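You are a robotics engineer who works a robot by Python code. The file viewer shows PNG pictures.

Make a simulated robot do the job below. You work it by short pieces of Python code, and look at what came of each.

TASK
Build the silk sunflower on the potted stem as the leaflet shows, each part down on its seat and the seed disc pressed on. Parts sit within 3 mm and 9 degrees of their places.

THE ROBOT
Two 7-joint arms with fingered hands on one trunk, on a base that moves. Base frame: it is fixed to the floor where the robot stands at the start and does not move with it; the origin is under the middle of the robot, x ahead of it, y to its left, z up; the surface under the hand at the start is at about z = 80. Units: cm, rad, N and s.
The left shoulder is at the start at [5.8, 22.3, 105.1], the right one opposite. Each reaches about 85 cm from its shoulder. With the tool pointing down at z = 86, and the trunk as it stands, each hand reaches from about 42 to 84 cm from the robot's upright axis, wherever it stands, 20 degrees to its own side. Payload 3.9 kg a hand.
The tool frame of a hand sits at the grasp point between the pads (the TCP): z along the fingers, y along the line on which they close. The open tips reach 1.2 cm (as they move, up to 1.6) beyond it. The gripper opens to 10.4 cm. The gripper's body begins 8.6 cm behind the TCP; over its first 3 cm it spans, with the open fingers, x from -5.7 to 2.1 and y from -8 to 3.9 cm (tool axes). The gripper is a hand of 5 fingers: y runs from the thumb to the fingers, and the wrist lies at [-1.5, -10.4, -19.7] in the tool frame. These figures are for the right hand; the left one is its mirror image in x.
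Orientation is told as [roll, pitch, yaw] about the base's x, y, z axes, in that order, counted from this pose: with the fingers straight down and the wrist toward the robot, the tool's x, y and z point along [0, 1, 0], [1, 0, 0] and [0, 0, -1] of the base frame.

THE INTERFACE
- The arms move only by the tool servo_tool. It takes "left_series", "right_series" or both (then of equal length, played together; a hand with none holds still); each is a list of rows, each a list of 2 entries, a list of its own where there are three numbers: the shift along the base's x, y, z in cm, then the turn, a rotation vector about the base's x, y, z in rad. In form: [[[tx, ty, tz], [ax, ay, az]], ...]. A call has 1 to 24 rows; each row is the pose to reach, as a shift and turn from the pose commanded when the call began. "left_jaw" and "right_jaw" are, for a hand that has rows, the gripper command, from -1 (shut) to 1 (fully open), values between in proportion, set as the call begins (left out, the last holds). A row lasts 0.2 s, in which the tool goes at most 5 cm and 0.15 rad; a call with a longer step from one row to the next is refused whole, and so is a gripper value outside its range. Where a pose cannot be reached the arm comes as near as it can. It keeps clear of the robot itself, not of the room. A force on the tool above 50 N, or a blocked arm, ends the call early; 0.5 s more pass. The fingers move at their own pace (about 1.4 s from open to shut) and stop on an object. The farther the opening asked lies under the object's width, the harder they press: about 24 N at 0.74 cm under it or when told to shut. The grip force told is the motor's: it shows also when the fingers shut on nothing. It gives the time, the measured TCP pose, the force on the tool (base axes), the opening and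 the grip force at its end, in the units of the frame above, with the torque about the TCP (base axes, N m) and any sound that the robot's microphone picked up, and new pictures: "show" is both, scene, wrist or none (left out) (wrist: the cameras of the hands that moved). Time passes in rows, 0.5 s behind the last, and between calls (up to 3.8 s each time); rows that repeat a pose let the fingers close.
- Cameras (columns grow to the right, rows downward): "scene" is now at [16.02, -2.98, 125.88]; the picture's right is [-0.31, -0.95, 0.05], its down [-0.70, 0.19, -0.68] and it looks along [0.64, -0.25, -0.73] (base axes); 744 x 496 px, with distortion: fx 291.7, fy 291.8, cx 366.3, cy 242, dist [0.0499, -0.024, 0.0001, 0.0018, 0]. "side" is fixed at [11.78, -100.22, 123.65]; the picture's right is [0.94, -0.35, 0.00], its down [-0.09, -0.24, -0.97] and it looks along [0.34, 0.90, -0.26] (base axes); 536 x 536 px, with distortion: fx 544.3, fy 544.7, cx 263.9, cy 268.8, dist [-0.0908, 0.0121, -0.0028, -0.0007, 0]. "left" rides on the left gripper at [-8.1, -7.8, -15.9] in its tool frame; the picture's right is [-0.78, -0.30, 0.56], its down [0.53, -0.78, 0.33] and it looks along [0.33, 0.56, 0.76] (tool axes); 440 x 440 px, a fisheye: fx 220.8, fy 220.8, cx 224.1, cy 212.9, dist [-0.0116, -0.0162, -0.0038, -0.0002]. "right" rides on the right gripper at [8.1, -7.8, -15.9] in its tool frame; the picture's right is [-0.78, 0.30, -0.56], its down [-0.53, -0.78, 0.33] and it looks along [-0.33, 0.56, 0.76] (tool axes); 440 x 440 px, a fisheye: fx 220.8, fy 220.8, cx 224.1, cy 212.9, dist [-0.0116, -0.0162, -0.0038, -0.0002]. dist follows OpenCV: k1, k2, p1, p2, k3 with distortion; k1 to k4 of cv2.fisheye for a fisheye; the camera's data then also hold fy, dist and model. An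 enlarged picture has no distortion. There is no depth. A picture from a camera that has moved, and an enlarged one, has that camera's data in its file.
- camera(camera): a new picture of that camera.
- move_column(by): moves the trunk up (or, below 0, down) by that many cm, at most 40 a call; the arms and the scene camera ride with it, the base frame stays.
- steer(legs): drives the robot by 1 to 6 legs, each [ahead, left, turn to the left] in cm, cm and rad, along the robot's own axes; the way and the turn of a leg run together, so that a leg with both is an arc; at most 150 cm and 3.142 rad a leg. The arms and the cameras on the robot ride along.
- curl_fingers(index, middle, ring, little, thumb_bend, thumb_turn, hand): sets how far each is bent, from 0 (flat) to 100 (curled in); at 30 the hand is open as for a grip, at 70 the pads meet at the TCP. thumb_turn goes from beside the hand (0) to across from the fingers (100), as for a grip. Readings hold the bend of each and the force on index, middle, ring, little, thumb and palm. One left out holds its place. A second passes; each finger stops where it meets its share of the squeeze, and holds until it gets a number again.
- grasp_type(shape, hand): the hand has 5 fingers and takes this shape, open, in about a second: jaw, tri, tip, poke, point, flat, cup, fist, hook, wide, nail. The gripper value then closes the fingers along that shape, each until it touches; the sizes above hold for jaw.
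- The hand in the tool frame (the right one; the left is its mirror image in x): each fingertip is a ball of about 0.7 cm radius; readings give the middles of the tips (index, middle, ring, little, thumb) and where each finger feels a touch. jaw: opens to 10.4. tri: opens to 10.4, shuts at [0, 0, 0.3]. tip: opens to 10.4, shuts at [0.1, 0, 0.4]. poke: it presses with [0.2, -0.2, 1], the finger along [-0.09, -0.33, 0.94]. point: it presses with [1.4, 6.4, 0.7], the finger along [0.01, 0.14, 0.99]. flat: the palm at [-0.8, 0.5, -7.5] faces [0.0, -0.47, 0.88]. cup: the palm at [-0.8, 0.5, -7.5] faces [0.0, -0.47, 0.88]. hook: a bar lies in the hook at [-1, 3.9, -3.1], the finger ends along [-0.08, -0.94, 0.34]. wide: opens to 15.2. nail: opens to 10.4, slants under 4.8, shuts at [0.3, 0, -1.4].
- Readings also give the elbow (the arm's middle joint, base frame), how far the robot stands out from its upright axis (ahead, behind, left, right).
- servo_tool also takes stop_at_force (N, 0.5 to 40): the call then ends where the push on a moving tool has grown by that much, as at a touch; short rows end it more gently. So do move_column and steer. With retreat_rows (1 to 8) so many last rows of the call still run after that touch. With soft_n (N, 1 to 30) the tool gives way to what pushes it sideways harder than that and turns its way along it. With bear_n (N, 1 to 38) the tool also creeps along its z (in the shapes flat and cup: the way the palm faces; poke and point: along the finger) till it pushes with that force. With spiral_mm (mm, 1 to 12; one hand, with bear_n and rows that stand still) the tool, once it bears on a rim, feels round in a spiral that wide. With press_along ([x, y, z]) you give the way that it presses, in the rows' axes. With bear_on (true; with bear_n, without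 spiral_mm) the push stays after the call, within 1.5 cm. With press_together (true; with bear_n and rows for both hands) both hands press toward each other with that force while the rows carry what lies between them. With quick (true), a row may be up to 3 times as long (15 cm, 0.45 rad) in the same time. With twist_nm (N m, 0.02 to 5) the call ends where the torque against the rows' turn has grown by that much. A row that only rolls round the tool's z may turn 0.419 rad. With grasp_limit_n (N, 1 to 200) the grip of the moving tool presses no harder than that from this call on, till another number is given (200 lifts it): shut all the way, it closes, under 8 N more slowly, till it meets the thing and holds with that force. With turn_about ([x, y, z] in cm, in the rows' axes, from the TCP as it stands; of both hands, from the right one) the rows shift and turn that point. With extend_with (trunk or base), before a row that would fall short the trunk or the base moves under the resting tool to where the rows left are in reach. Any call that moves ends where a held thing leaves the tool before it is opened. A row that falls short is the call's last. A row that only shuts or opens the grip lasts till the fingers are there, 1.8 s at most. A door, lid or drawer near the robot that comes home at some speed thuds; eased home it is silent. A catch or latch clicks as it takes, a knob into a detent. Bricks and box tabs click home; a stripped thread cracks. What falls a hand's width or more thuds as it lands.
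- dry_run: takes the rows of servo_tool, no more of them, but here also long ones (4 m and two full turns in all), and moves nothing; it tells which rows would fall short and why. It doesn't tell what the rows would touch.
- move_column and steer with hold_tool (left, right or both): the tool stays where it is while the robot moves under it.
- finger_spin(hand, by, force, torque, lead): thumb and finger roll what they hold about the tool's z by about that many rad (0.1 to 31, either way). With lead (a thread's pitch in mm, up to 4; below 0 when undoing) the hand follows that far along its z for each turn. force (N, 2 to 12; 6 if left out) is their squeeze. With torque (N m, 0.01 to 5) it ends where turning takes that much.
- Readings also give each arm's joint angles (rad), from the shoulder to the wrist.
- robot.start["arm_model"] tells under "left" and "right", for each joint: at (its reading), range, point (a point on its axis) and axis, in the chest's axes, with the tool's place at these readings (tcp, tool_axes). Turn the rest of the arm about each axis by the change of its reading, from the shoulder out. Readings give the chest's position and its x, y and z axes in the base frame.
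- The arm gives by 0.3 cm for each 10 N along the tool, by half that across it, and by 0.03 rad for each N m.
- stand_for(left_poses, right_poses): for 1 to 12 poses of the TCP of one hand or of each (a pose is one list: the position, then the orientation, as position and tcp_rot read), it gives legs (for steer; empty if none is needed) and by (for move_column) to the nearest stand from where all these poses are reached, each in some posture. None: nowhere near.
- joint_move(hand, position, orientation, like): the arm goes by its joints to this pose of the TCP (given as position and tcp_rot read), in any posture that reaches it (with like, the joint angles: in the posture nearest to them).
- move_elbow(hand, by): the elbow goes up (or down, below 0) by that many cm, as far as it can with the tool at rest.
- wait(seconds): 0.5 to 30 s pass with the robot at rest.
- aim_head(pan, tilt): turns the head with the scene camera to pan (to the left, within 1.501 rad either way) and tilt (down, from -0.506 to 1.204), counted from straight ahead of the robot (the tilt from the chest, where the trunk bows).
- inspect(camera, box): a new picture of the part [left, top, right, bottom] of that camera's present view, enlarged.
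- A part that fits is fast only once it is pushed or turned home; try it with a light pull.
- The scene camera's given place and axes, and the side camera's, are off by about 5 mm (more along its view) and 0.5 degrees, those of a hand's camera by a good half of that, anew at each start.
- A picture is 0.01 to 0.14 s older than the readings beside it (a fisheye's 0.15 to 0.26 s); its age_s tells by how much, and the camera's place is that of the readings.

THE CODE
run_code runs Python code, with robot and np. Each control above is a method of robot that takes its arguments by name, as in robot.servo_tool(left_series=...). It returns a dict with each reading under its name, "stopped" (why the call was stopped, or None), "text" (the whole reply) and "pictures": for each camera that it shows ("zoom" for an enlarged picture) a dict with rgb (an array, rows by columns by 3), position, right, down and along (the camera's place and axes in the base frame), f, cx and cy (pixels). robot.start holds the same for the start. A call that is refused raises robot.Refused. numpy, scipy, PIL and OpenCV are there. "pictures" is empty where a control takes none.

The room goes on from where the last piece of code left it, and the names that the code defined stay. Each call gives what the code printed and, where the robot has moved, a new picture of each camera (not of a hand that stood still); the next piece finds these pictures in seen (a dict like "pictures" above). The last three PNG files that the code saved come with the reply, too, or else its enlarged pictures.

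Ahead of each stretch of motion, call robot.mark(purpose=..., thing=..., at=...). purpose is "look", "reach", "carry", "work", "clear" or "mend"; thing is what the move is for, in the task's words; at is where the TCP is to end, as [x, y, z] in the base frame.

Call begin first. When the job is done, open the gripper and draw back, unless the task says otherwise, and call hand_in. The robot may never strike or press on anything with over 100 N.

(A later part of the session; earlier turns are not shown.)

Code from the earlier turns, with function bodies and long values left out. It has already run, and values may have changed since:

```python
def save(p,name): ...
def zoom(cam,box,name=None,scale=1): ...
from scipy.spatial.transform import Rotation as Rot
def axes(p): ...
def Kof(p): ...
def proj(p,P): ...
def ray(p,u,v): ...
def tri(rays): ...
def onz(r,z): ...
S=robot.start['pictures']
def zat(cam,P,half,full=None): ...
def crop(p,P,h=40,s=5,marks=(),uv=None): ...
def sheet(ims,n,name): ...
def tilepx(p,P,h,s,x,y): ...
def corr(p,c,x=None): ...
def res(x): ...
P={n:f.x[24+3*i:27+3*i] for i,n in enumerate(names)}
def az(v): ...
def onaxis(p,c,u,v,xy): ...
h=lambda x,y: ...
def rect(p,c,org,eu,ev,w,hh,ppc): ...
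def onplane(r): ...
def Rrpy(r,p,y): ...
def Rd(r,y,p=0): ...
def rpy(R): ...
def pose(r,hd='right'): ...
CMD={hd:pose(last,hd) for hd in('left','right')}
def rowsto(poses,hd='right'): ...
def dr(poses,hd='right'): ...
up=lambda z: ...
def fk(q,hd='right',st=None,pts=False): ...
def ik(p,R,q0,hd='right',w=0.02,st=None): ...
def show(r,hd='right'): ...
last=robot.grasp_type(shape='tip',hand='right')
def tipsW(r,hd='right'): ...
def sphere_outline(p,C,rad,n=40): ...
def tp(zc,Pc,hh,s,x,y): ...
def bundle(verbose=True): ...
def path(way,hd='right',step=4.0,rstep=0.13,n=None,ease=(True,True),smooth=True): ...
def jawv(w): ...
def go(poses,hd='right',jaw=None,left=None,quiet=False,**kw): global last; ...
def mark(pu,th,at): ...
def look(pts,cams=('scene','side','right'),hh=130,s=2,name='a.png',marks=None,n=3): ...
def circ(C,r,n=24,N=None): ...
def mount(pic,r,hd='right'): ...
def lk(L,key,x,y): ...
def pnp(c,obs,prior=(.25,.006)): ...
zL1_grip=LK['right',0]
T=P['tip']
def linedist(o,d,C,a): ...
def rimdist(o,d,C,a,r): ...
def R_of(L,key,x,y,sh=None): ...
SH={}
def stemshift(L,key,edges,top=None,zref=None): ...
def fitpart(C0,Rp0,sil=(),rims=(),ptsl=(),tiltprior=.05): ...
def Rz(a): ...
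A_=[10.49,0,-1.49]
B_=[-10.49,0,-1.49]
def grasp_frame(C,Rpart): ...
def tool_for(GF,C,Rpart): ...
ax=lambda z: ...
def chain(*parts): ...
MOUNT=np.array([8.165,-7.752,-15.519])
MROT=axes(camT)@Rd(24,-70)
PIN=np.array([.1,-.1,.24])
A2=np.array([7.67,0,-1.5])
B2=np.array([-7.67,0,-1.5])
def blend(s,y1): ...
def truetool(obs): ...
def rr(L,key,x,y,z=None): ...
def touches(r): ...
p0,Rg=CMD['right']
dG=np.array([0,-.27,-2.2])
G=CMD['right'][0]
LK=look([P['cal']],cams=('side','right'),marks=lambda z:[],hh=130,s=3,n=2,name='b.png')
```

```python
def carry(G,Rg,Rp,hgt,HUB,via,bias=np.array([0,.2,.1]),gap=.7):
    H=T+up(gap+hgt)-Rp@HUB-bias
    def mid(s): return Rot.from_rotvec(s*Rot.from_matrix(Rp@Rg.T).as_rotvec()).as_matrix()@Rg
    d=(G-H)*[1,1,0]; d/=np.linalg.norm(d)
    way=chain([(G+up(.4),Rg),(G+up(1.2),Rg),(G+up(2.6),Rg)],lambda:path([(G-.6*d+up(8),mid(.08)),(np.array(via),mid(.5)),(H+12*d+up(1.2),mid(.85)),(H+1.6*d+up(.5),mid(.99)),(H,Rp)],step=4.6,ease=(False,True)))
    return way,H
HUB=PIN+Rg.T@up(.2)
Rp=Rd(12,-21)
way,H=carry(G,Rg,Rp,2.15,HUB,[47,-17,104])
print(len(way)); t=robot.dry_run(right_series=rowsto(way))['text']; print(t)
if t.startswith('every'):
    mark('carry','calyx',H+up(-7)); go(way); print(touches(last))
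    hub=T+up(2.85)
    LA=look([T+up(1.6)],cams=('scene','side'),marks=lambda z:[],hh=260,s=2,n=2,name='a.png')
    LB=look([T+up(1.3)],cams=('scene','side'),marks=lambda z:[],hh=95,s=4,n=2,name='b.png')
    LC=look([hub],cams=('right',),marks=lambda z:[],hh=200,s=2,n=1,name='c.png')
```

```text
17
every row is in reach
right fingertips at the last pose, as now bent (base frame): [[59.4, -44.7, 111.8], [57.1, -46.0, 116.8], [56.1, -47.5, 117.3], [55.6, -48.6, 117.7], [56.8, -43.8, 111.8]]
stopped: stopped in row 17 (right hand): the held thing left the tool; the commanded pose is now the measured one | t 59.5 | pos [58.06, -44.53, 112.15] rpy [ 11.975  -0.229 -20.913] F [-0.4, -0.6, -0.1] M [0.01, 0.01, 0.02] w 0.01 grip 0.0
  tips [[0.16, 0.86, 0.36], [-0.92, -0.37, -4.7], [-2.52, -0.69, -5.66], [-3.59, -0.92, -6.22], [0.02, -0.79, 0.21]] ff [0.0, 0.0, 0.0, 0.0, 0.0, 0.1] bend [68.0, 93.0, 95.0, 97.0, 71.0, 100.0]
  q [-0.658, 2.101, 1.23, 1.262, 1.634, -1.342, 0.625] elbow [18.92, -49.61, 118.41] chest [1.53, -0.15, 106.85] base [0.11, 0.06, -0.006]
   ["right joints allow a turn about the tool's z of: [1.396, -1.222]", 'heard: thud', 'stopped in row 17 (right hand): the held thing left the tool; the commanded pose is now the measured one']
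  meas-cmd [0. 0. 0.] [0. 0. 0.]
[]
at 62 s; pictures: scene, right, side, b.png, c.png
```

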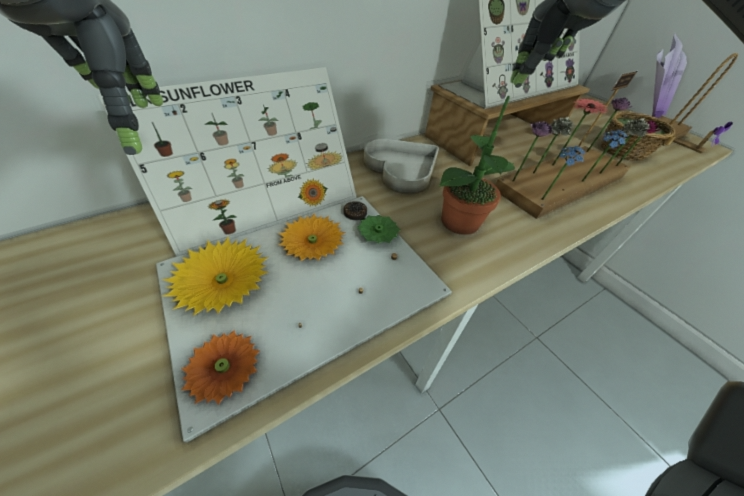

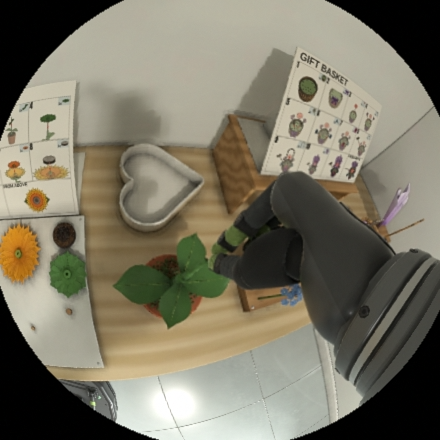

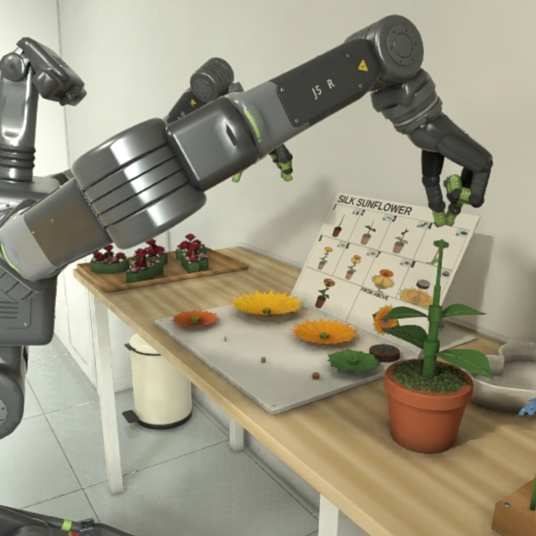

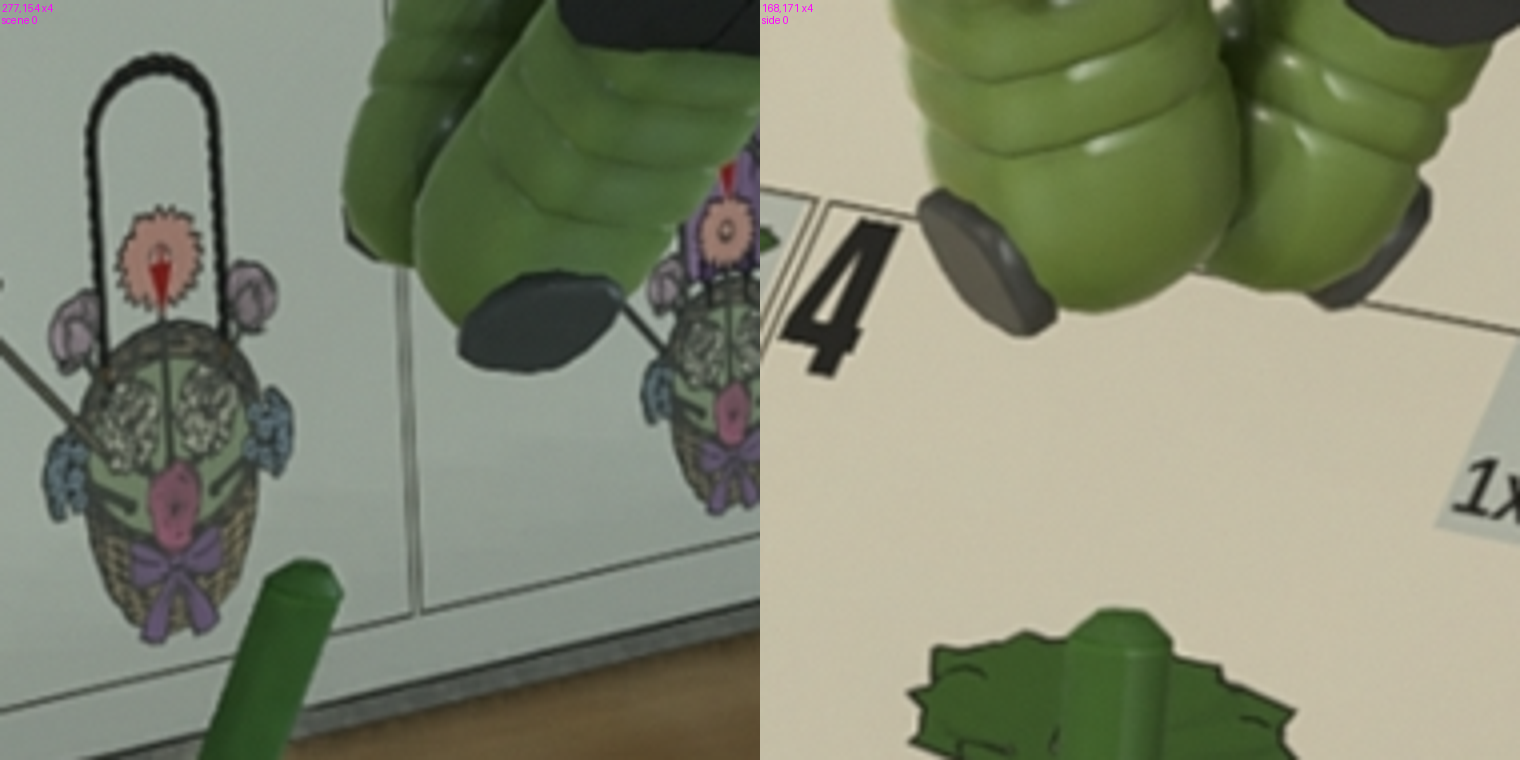

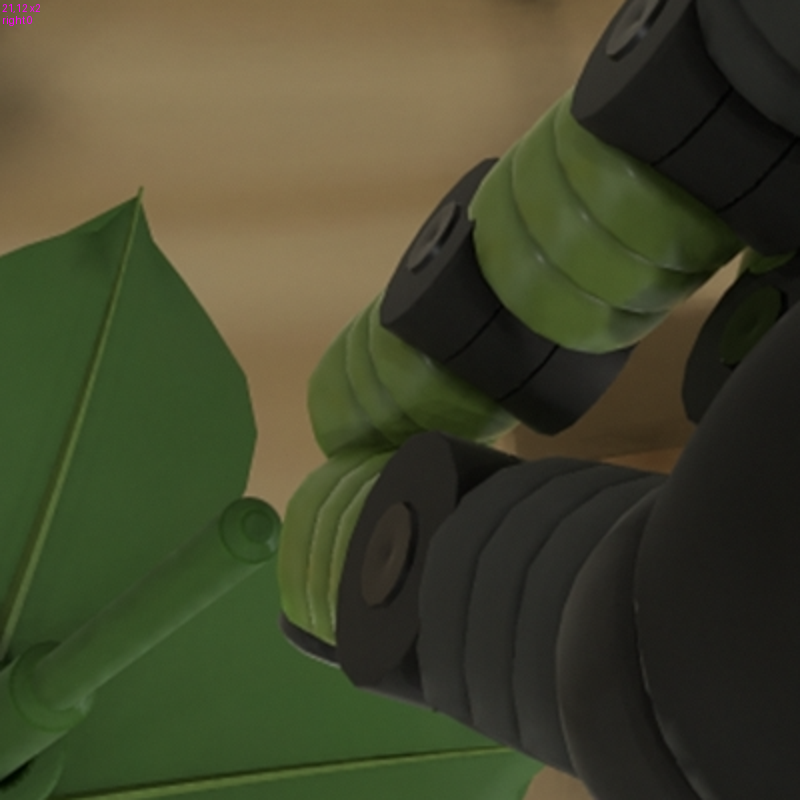

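```python
scn=corr(robot.camera(camera='scene')['pictures']['scene'],'scene')
Xc,e=tri([ray(scn,379,228),ray(corr(S['side'],'side'),354,359)]); print(Xc,e)
LA=look([Xc],cams=('scene','side'),marks=lambda z:[],hh=248,s=2,n=2,name='a.png')
zoom('scene',[425,90,545,240],'b.png',1.5); zoom('side',[365,230,505,460],'c.png',2)
```

```text
[ 58.799 -22.682  83.033] [0.128, 0.128]
at 62 s; pictures: a.png, b.png, c.png
```

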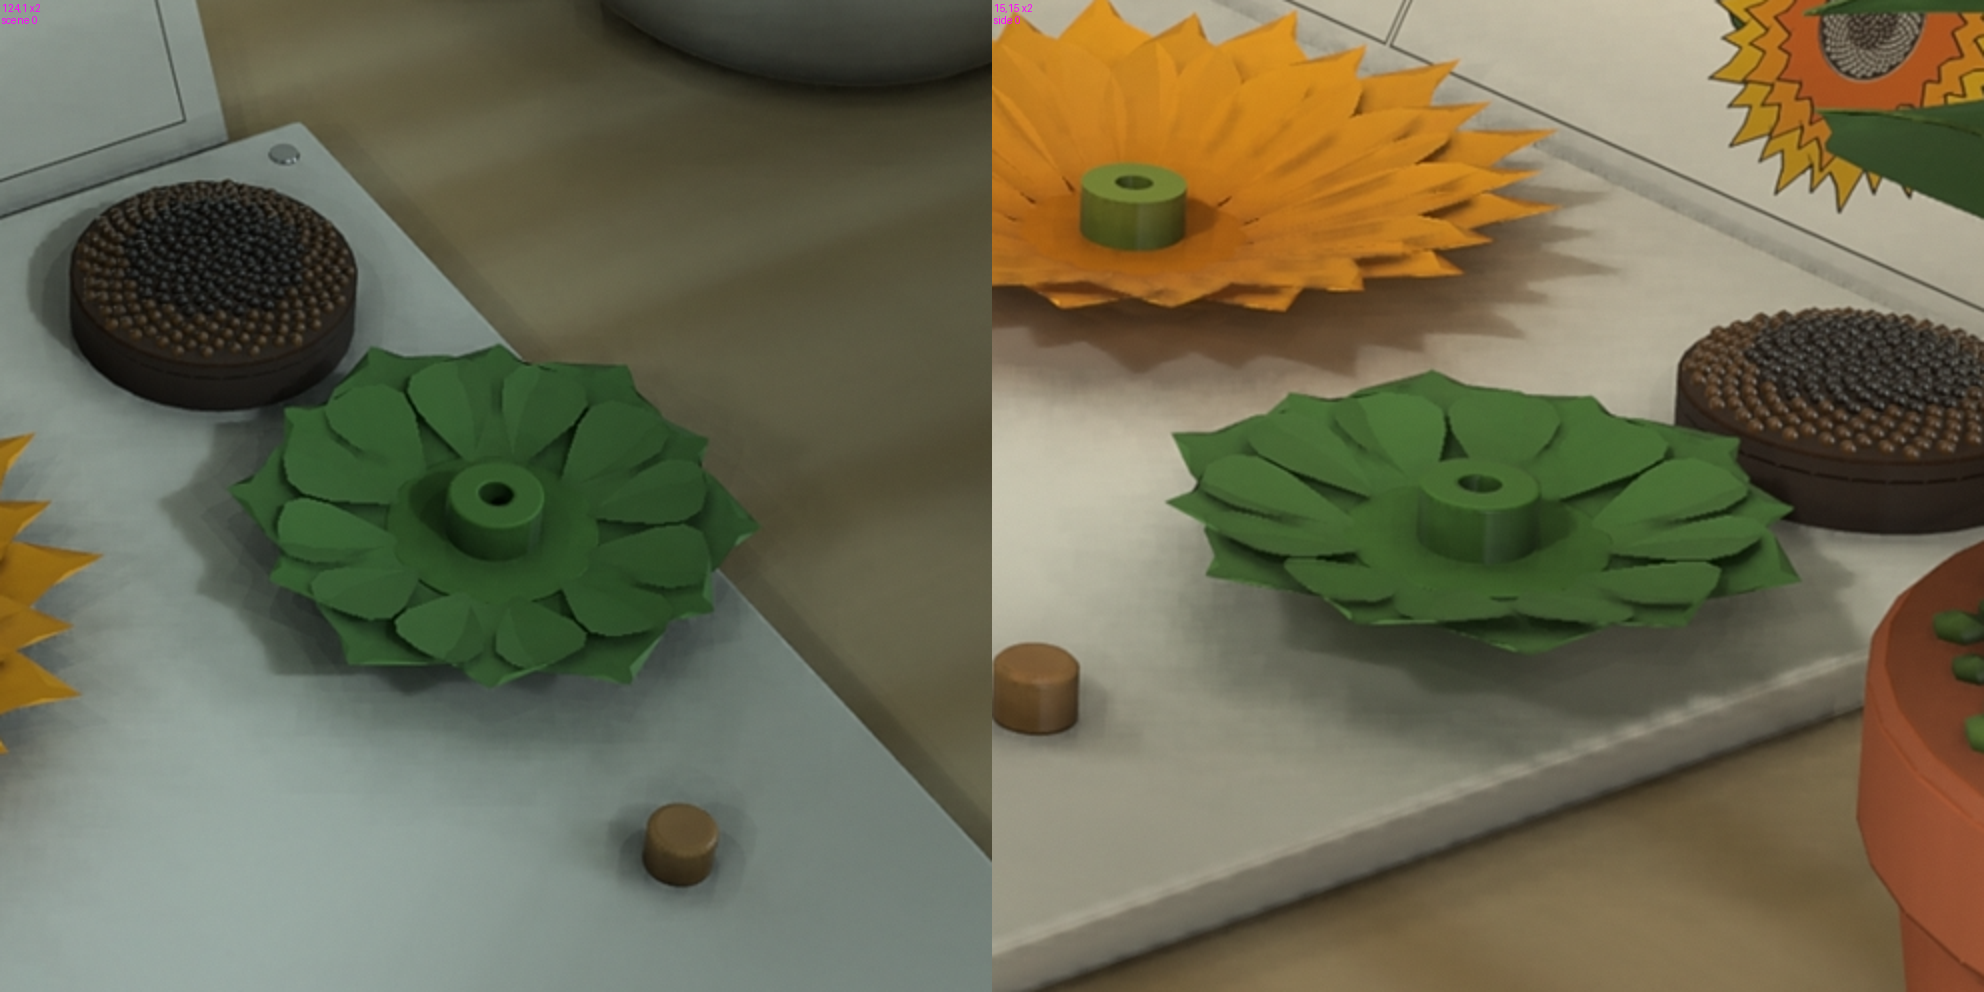

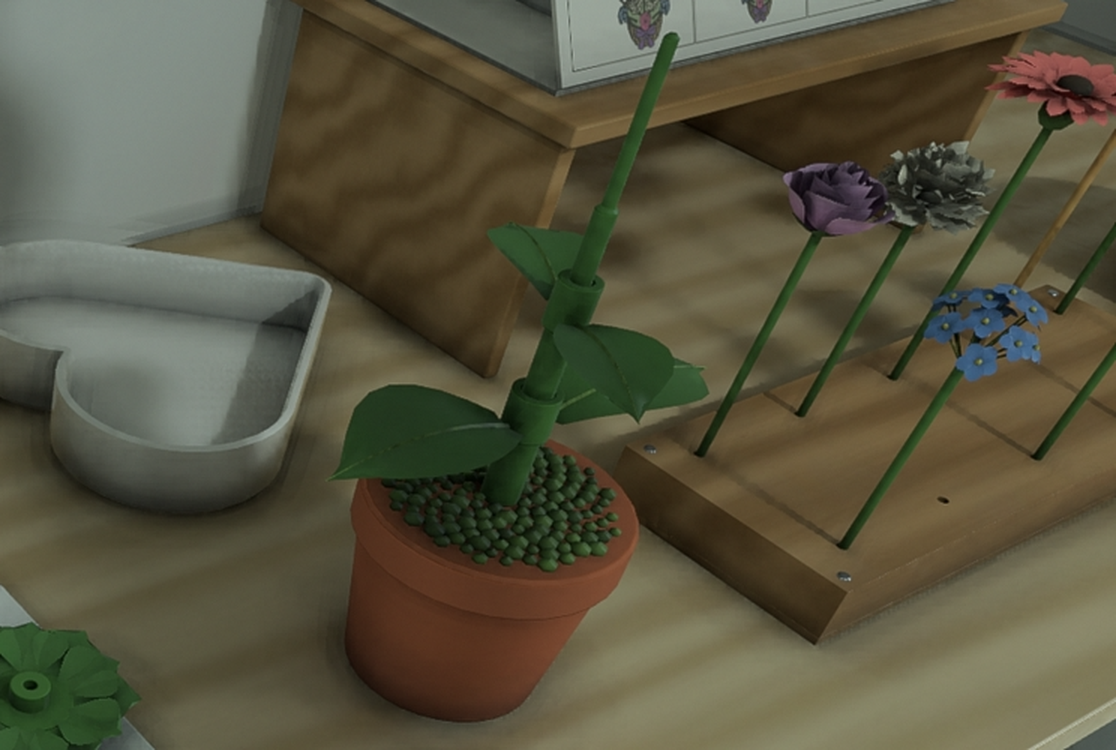

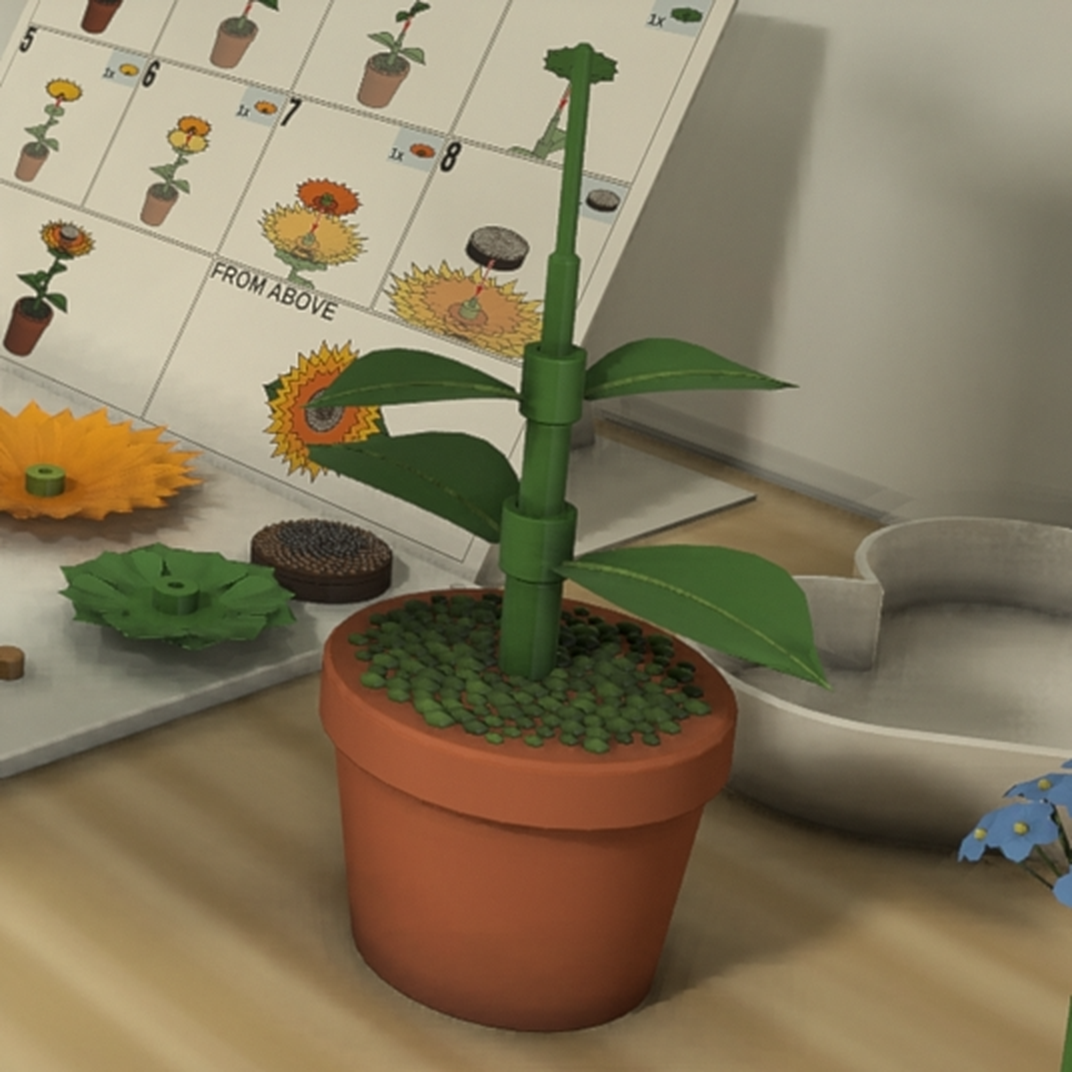

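```python
def toolcam(z):
    q=dict(z); q['position']=MOUNT.copy(); q['right'],q['down'],q['along']=MROT; return q
def hub_in_tool(entry,ctr,edge,r):
    z,zc,X,hh,s=entry; q=toolcam(z)
    o,d=ray(q,*tilepx(zc,X,hh,s,*ctr)); o,d1=ray(q,*tilepx(zc,X,hh,s,*edge[0])); o,d2=ray(q,*tilepx(zc,X,hh,s,*edge[1]))
    dist=2*r/np.linalg.norm(d1-d2); return o+d*dist,dist,d
print('L1',hub_in_tool(zL1_grip,(996,349),[(866,290),(1127,420)],1.05))
print('cal',hub_in_tool(LK['right',0],(1108,460),[(955,365),(1255,560)],.89))
for nm,en,ctr,zt in(('L1',zL1_grip,(996,349),-.25),('cal',LK['right',0],(1108,460),.2),('cal',LK['right',0],(1108,460),.4)):
    z,zc,X,hh,s=en; print(nm,onz(ray(toolcam(z),*tilepx(zc,X,hh,s,*ctr)),zt))
# closed fingertips now, three views
tw=tipsW(last)
LT=look([(tw[0]+tw[4])/2],marks=lambda z:[],hh=110,s=3,n=3,name='a.png')
print(np.array(last['right_fingertips']))
```

```text
L1 (array([ 0.361, -0.09 , -0.189]), np.float64(18.83180574111259), array([-0.414,  0.407,  0.814]))
cal (array([ 0.225, -0.054,  0.644]), np.float64(19.58425508067092), array([-0.405,  0.393,  0.825]))
L1 [ 0.392 -0.12  -0.25 ]
cal [ 0.443 -0.266  0.2  ]
cal [ 0.345 -0.171  0.4  ]
[[ 0.16  0.86  0.36]
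 [-0.92 -0.37 -4.7 ]
 [-2.52 -0.69 -5.66]
 [-3.59 -0.92 -6.22]
 [ 0.02 -0.79  0.21]]
at 62 s; pictures: a.png
```

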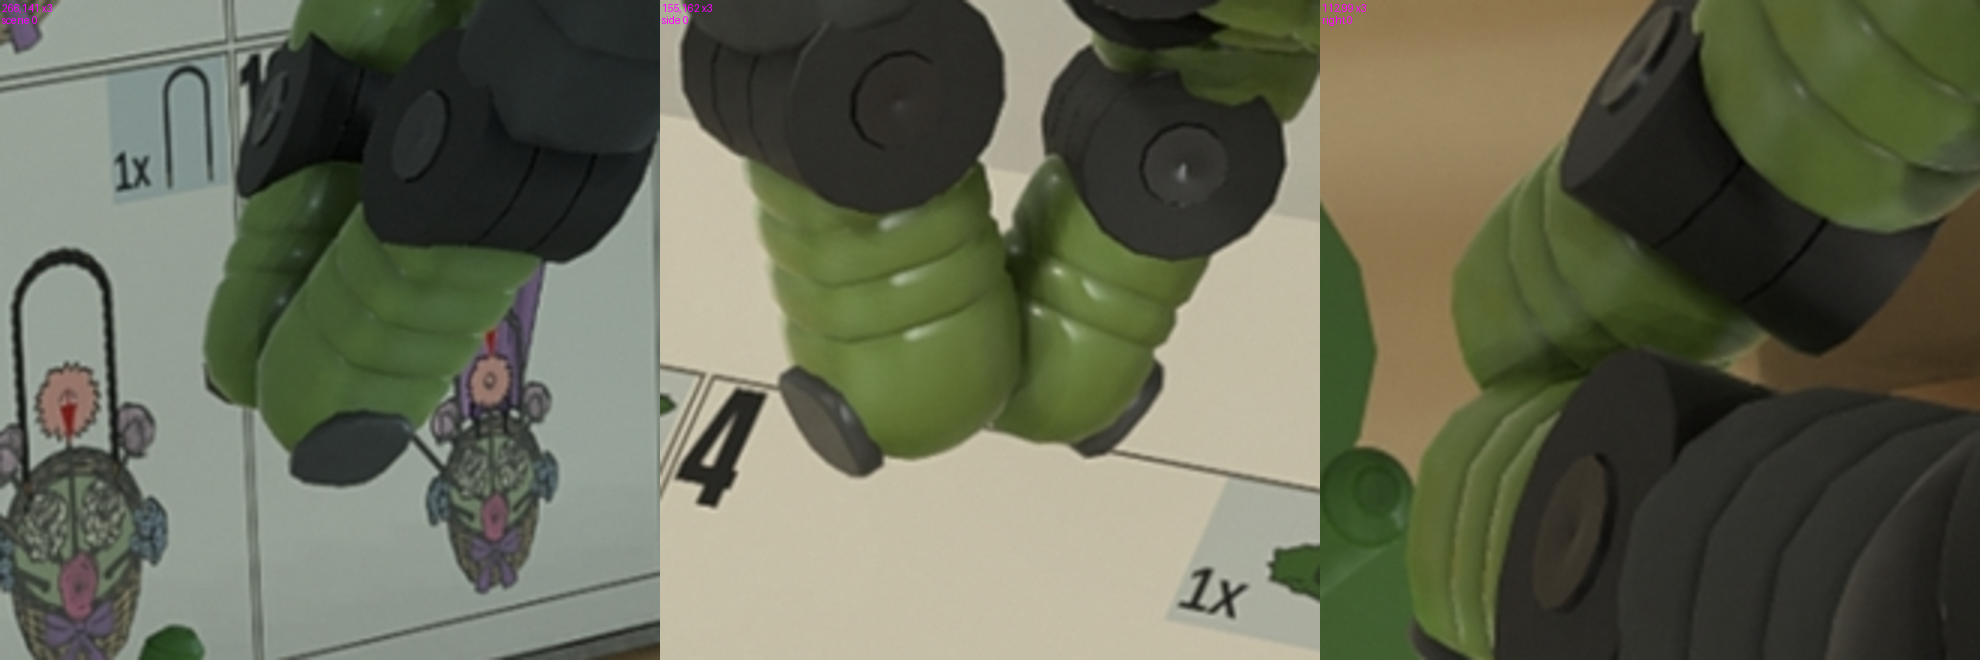

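```python
LB=look([ax(100)+Rz(-20)@A2,ax(100)+Rz(-20)@B2,ax(95)+Rz(98)@A_,ax(95)+Rz(98)@B_,T],cams=('scene','side'),hh=55,s=3,n=5,name='c.png')
LA=look([Xc],cams=('scene','side'),marks=lambda z:[],hh=70,s=4,n=2,name='a.png')
LS=look([P['s3'],P['s2'],P['amb'],P['yel'],P['s1']],cams=('scene',),hh=55,s=3,n=5,name='b.png')
```

```text
at 62 s; pictures: c.png, a.png, b.png
```

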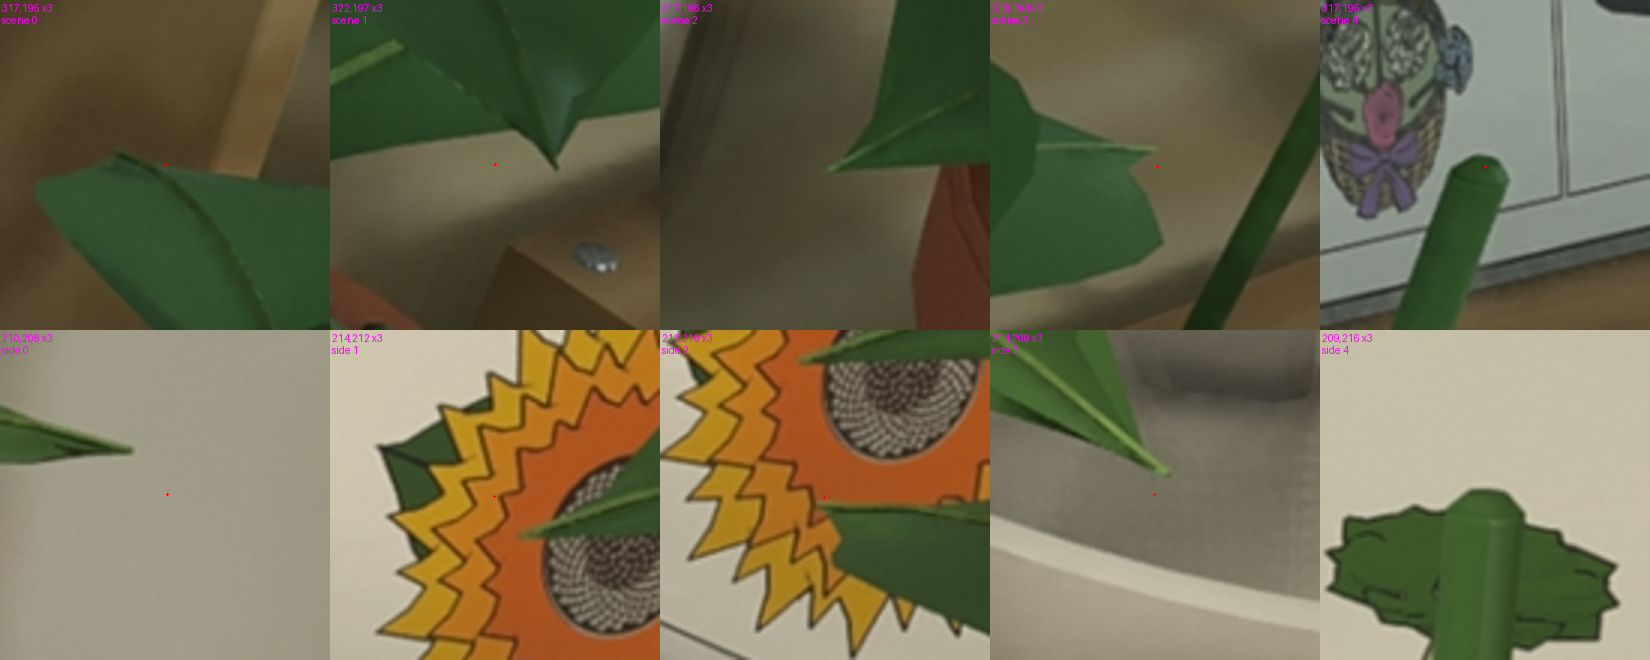

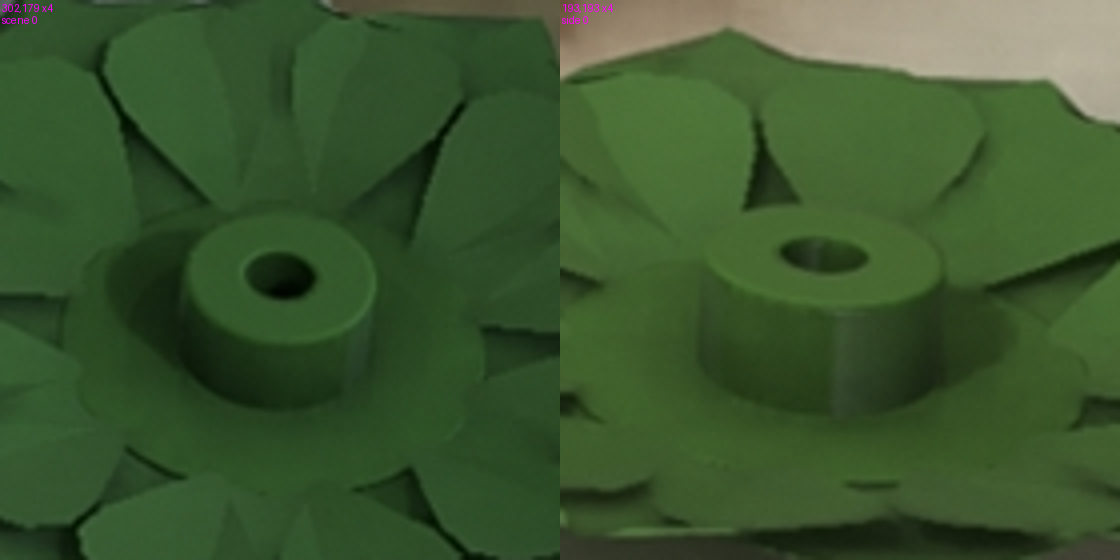

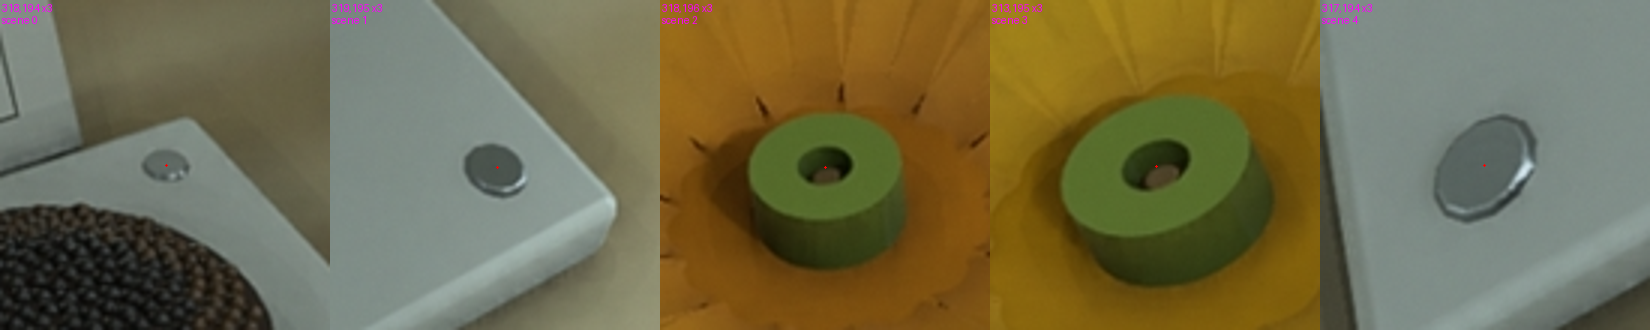

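```python
SH.clear()
a2,e=tri([R_of(LB,('scene',0),114,153),R_of(LB,('side',0),133,451)]); b2,e2=tri([R_of(LB,('scene',1),557,170),R_of(LB,('side',1),519,536)]); print(a2,b2,e,e2,'L2',az(a2-b2))
a1,e=tri([R_of(LB,('scene',2),828,172),R_of(LB,('side',2),821,507)]); b1,e2=tri([R_of(LB,('scene',3),1157,151),R_of(LB,('side',3),1171,473)]); print(a1,b1,e,e2,'L1',az(a1-b1))
Xc,e=tri([R_of(LA,('scene',0),280,274),R_of(LA,('side',0),824,255)]); print('calyx',Xc,e)
L1yaw=az(a1-b1); L2yaw=az(a2-b2)
CMD['right']=pose(last)
for y in(-75,-80):
    Rg=Rd(22,y); print(robot.dry_run(right_series=rowsto([(T+up(2.5),Rg),(ax(99.7),Rg),(ax(99.7),Rd(22,y+28)),(T+up(3),Rd(22,y+28))]))['text'])
```

```text
[ 65.646 -46.048  98.614] [ 50.824 -42.059  98.441] [0.005, 0.005] [0.007, 0.007] L2 -15.063863851378423
[ 56.723 -33.671  93.431] [ 59.79  -54.449  93.66 ] [0.006, 0.006] [0.003, 0.003] L1 98.39498520378046
calyx [ 58.705 -22.601  83.231] [0.015, 0.015]
every row is in reach
right fingertips at the last pose, as now bent (base frame): [[58.8, -44.1, 111.8], [56.1, -45.4, 116.3], [54.5, -46.4, 116.5], [53.6, -47.2, 116.7], [57.9, -43.4, 111.9]]
every row is in reach
right fingertips at the last pose, as now bent (base frame): [[58.8, -44.1, 111.8], [56.0, -45.2, 116.3], [54.3, -46.1, 116.5], [53.3, -46.8, 116.7], [57.9, -43.4, 111.9]]
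at 62 s; pictures: scene, side
```

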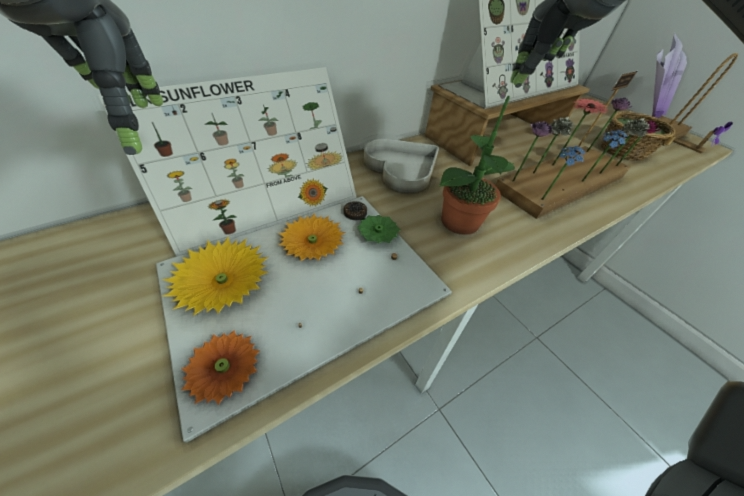

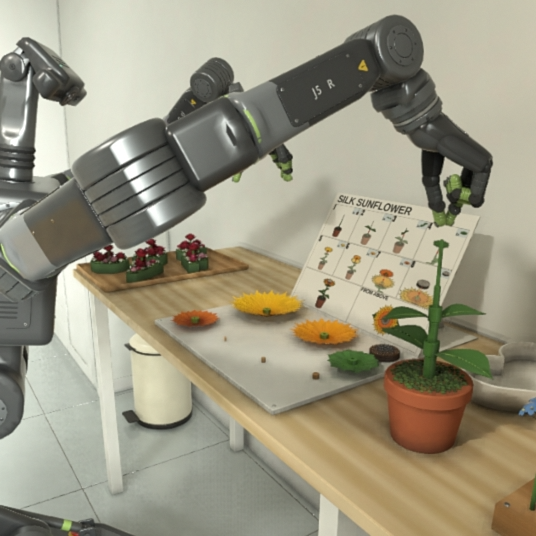

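```python
PT=np.array([0.03,0,0.35])   # pinch middle in the frame of the readings
def astride(z,ro,y): R=Rd(ro,y); return (ax(z)-R@PT-[.05,.05,0],R)
way=[astride(*a) for a in[(111.7,13.5,-25),(111,16,-31.5),(109.8,18.5,-38.5),(108.2,21,-45.5),(106.4,22,-53),(104.5,22,-60),(102.7,22,-66),(101.1,22,-70),(100,22,-72),(99.4,22,-72)]]
mark('mend','small leaf pair',way[-1][0])
go(way,jaw=jawv(3.2),stop_at_force=4)
tw=tipsW(last); print(tw[[0,4]],tw[[0,4]].mean(0))
LK=look([ax(99.5)],marks=lambda z:[(proj(z,circ(ax(100),.89)),(255,0,0)),(sphere_outline(z,tw[0],.65),(255,255,0)),(sphere_outline(z,tw[4],.75),(255,255,0))],hh=165,s=2,n=3,name='b.png')
```

```text
stopped: None | t 68.7 | pos [58.19, -44.06, 99.73] rpy [ 22.116   0.229 -71.734] F [-0.8, 0.2, 0.6] M [0.01, 0.02, 0.02] w 3.18 grip 0.1
  tips [[0.04, 2.26, 0.5], [-0.92, -0.37, -4.7], [-2.36, -0.74, -5.64], [-3.55, -0.78, -6.15], [-0.02, -2.41, 0.25]] ff [0.0, 0.1, 0.0, 0.0, 0.1, 0.0] bend [57.0, 93.0, 95.0, 96.0, 58.0, 100.0]
  q [-0.745, 2.065, 1.026, 1.688, 1.159, -1.422, 1.957] elbow [19.29, -50.36, 116.16] chest [1.53, -0.13, 106.84] base [0.11, 0.06, -0.006]
   ["right joints allow a turn about the tool's z of: [1.92, -3.491]"]
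  meas-cmd [0.175 0.084 0.017] [ 0.254 -0.039  0.265]
[[ 59.112 -46.134  99.273]
 [ 57.506 -41.747  99.501]] [ 58.309 -43.94   99.387]
at 69 s; pictures: scene, right, side, b.png
```

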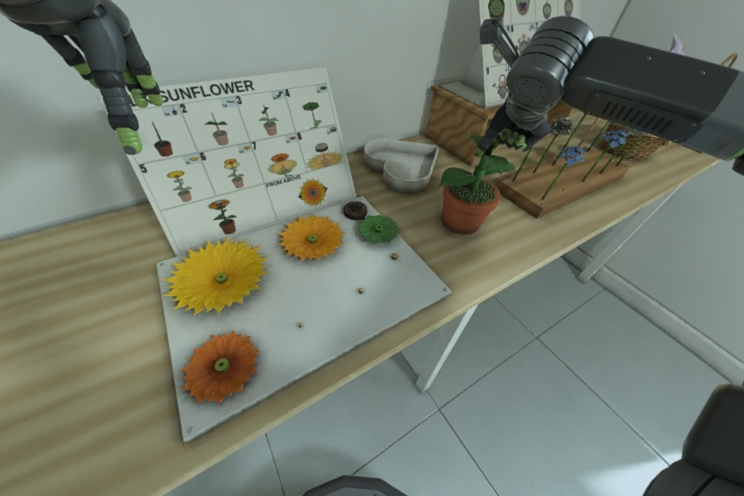

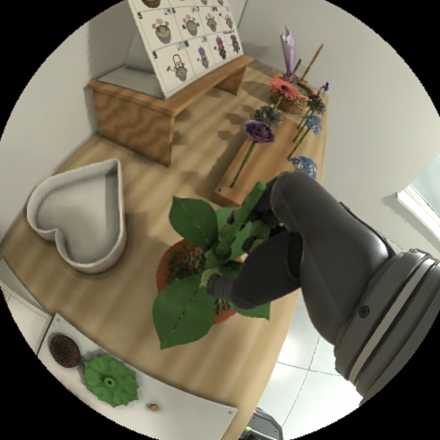

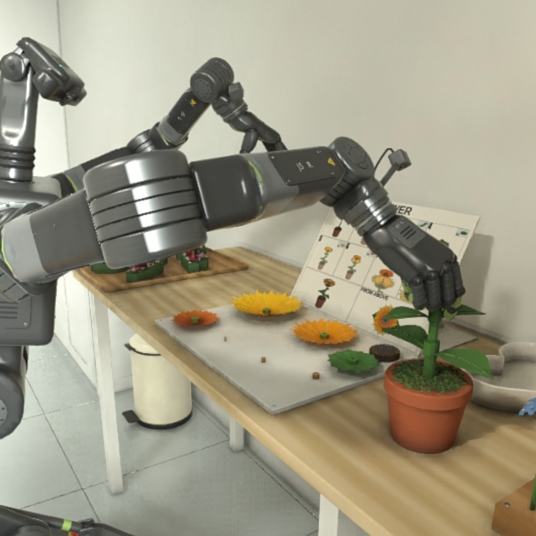

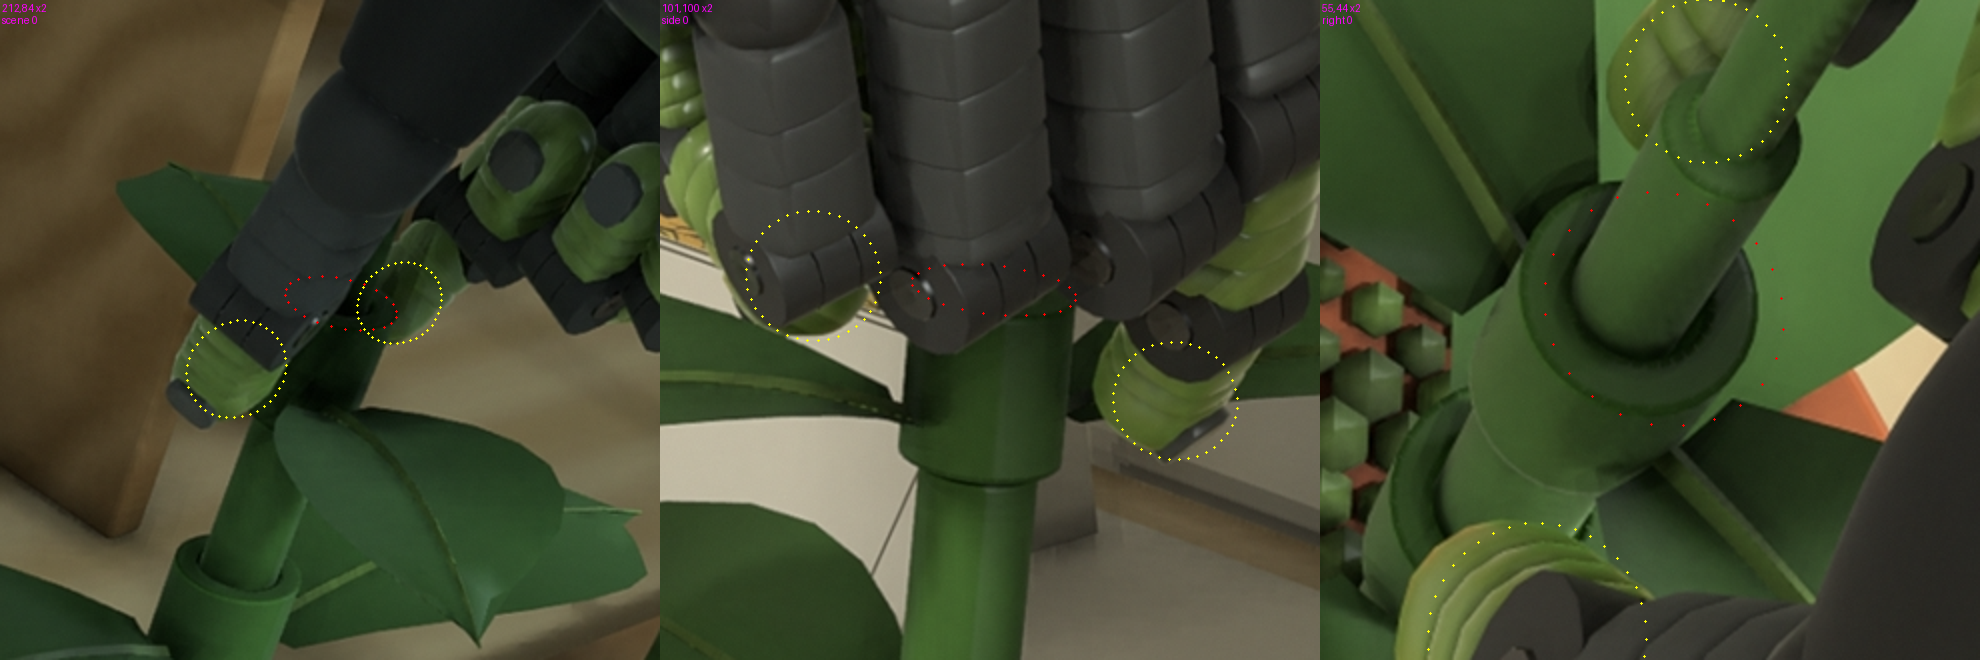

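```python
PV=np.array([0,-.1,.52])  # middle between the tips, in the hand camera's tool frame
def offset_from_cam(entry,ctr,above):
    z,zc,X,hh,s=entry; o,d=ray(toolcam(z),*tilepx(zc,X,hh,s,*ctr)); R=CMD['right'][1]; u=R.T@up(1.)
    t=(above-(o-PV)@u)/(d@u); off=o+t*d-PV-above*u; print('dist',t,'offset tool',off,'base',R@off); return R@off
off=offset_from_cam(LK['right',0],(1638-1320,298),.6)
```

```text
dist 19.075327473023165 offset tool [-0.076  0.148 -0.031] base [-0.033 -0.166  0.   ]
at 69 s; pictures: none, as the robot has not moved
```

```python
p0,Rg=CMD['right']; G=p0+[0,-.17,0]
go([(G,Rg),(G,Rg)],jaw=-1,grasp_limit_n=5); print(touches(last))
def tipsyaw(y):
    L=look([ax(100)+Rz(y)@A2,ax(100)+Rz(y)@B2],cams=('scene','side'),hh=70,s=3,n=4,name='c.png'); return L
GF=grasp_frame(ax(100),Rz(0))
way=[tool_for(GF,ax(100.03),Rz(a)) for a in(2,6,11,16,20,22)]
go(way,stop_at_force=5); print(touches(last))
LB=tipsyaw(8.4)
```

```text
stopped: None | t 69.6 | pos [58.05, -44.15, 99.77] rpy [ 22.116   0.229 -71.734] F [0.6, 0.2, 0.5] M [0.0, 0.02, -0.03] w 1.47 grip 0.2
  tips [[-0.03, 1.49, 0.54], [-0.92, -0.37, -4.7], [-2.36, -0.74, -5.64], [-3.55, -0.78, -6.15], [-0.09, -1.54, 0.33]] ff [0.9, 0.0, 0.0, 0.0, 0.3, 0.0] bend [63.0, 93.0, 95.0, 96.0, 63.0, 100.0]
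  q [-0.744, 2.059, 1.026, 1.689, 1.159, -1.424, 1.953] elbow [19.08, -50.29, 116.11] chest [1.53, -0.15, 106.84] base [0.11, 0.06, -0.006]
   ["right joints allow a turn about the tool's z of: [1.92, -3.491]"]
  meas-cmd [0.035 0.164 0.057] [ 0.254 -0.039  0.265]
['right_touch: [[0.1, 0.93, 0.44], -, -, -, [-0.09, -0.93, 0.15]]']
stopped: None | t 71.2 | pos [58.31, -44.22, 99.81] rpy [ 21.887   0.115 -49.847] F [-1.3, -1.7, 0.5] M [0.02, 0.04, -0.03] w 1.32 grip 4.5
  tips [[0.03, 1.32, 0.44], [-0.84, -0.36, -5.62], [-2.43, -0.55, -6.3], [-3.67, -0.66, -6.92], [-0.05, -1.5, 0.27]] ff [4.6, 0.1, 0.0, 0.0, 4.1, 0.1] bend [65.0, 99.0, 100.0, 100.0, 64.0, 100.0]
  q [-0.721, 1.946, 1.033, 1.67, 1.255, -1.183, 1.504] elbow [16.59, -52.35, 114.38] chest [1.5, -0.17, 106.84] base [0.11, 0.06, -0.006]
   ["right joints allow a turn about the tool's z of: [1.745, -2.443]"]
  meas-cmd [0.18  0.15  0.067] [0.015 0.16  0.153]
['right_touch: [[0.12, 0.84, 0.41], -, -, -, [0.01, -0.93, 0.3]]']
at 71 s; pictures: scene, right, side, c.png
```

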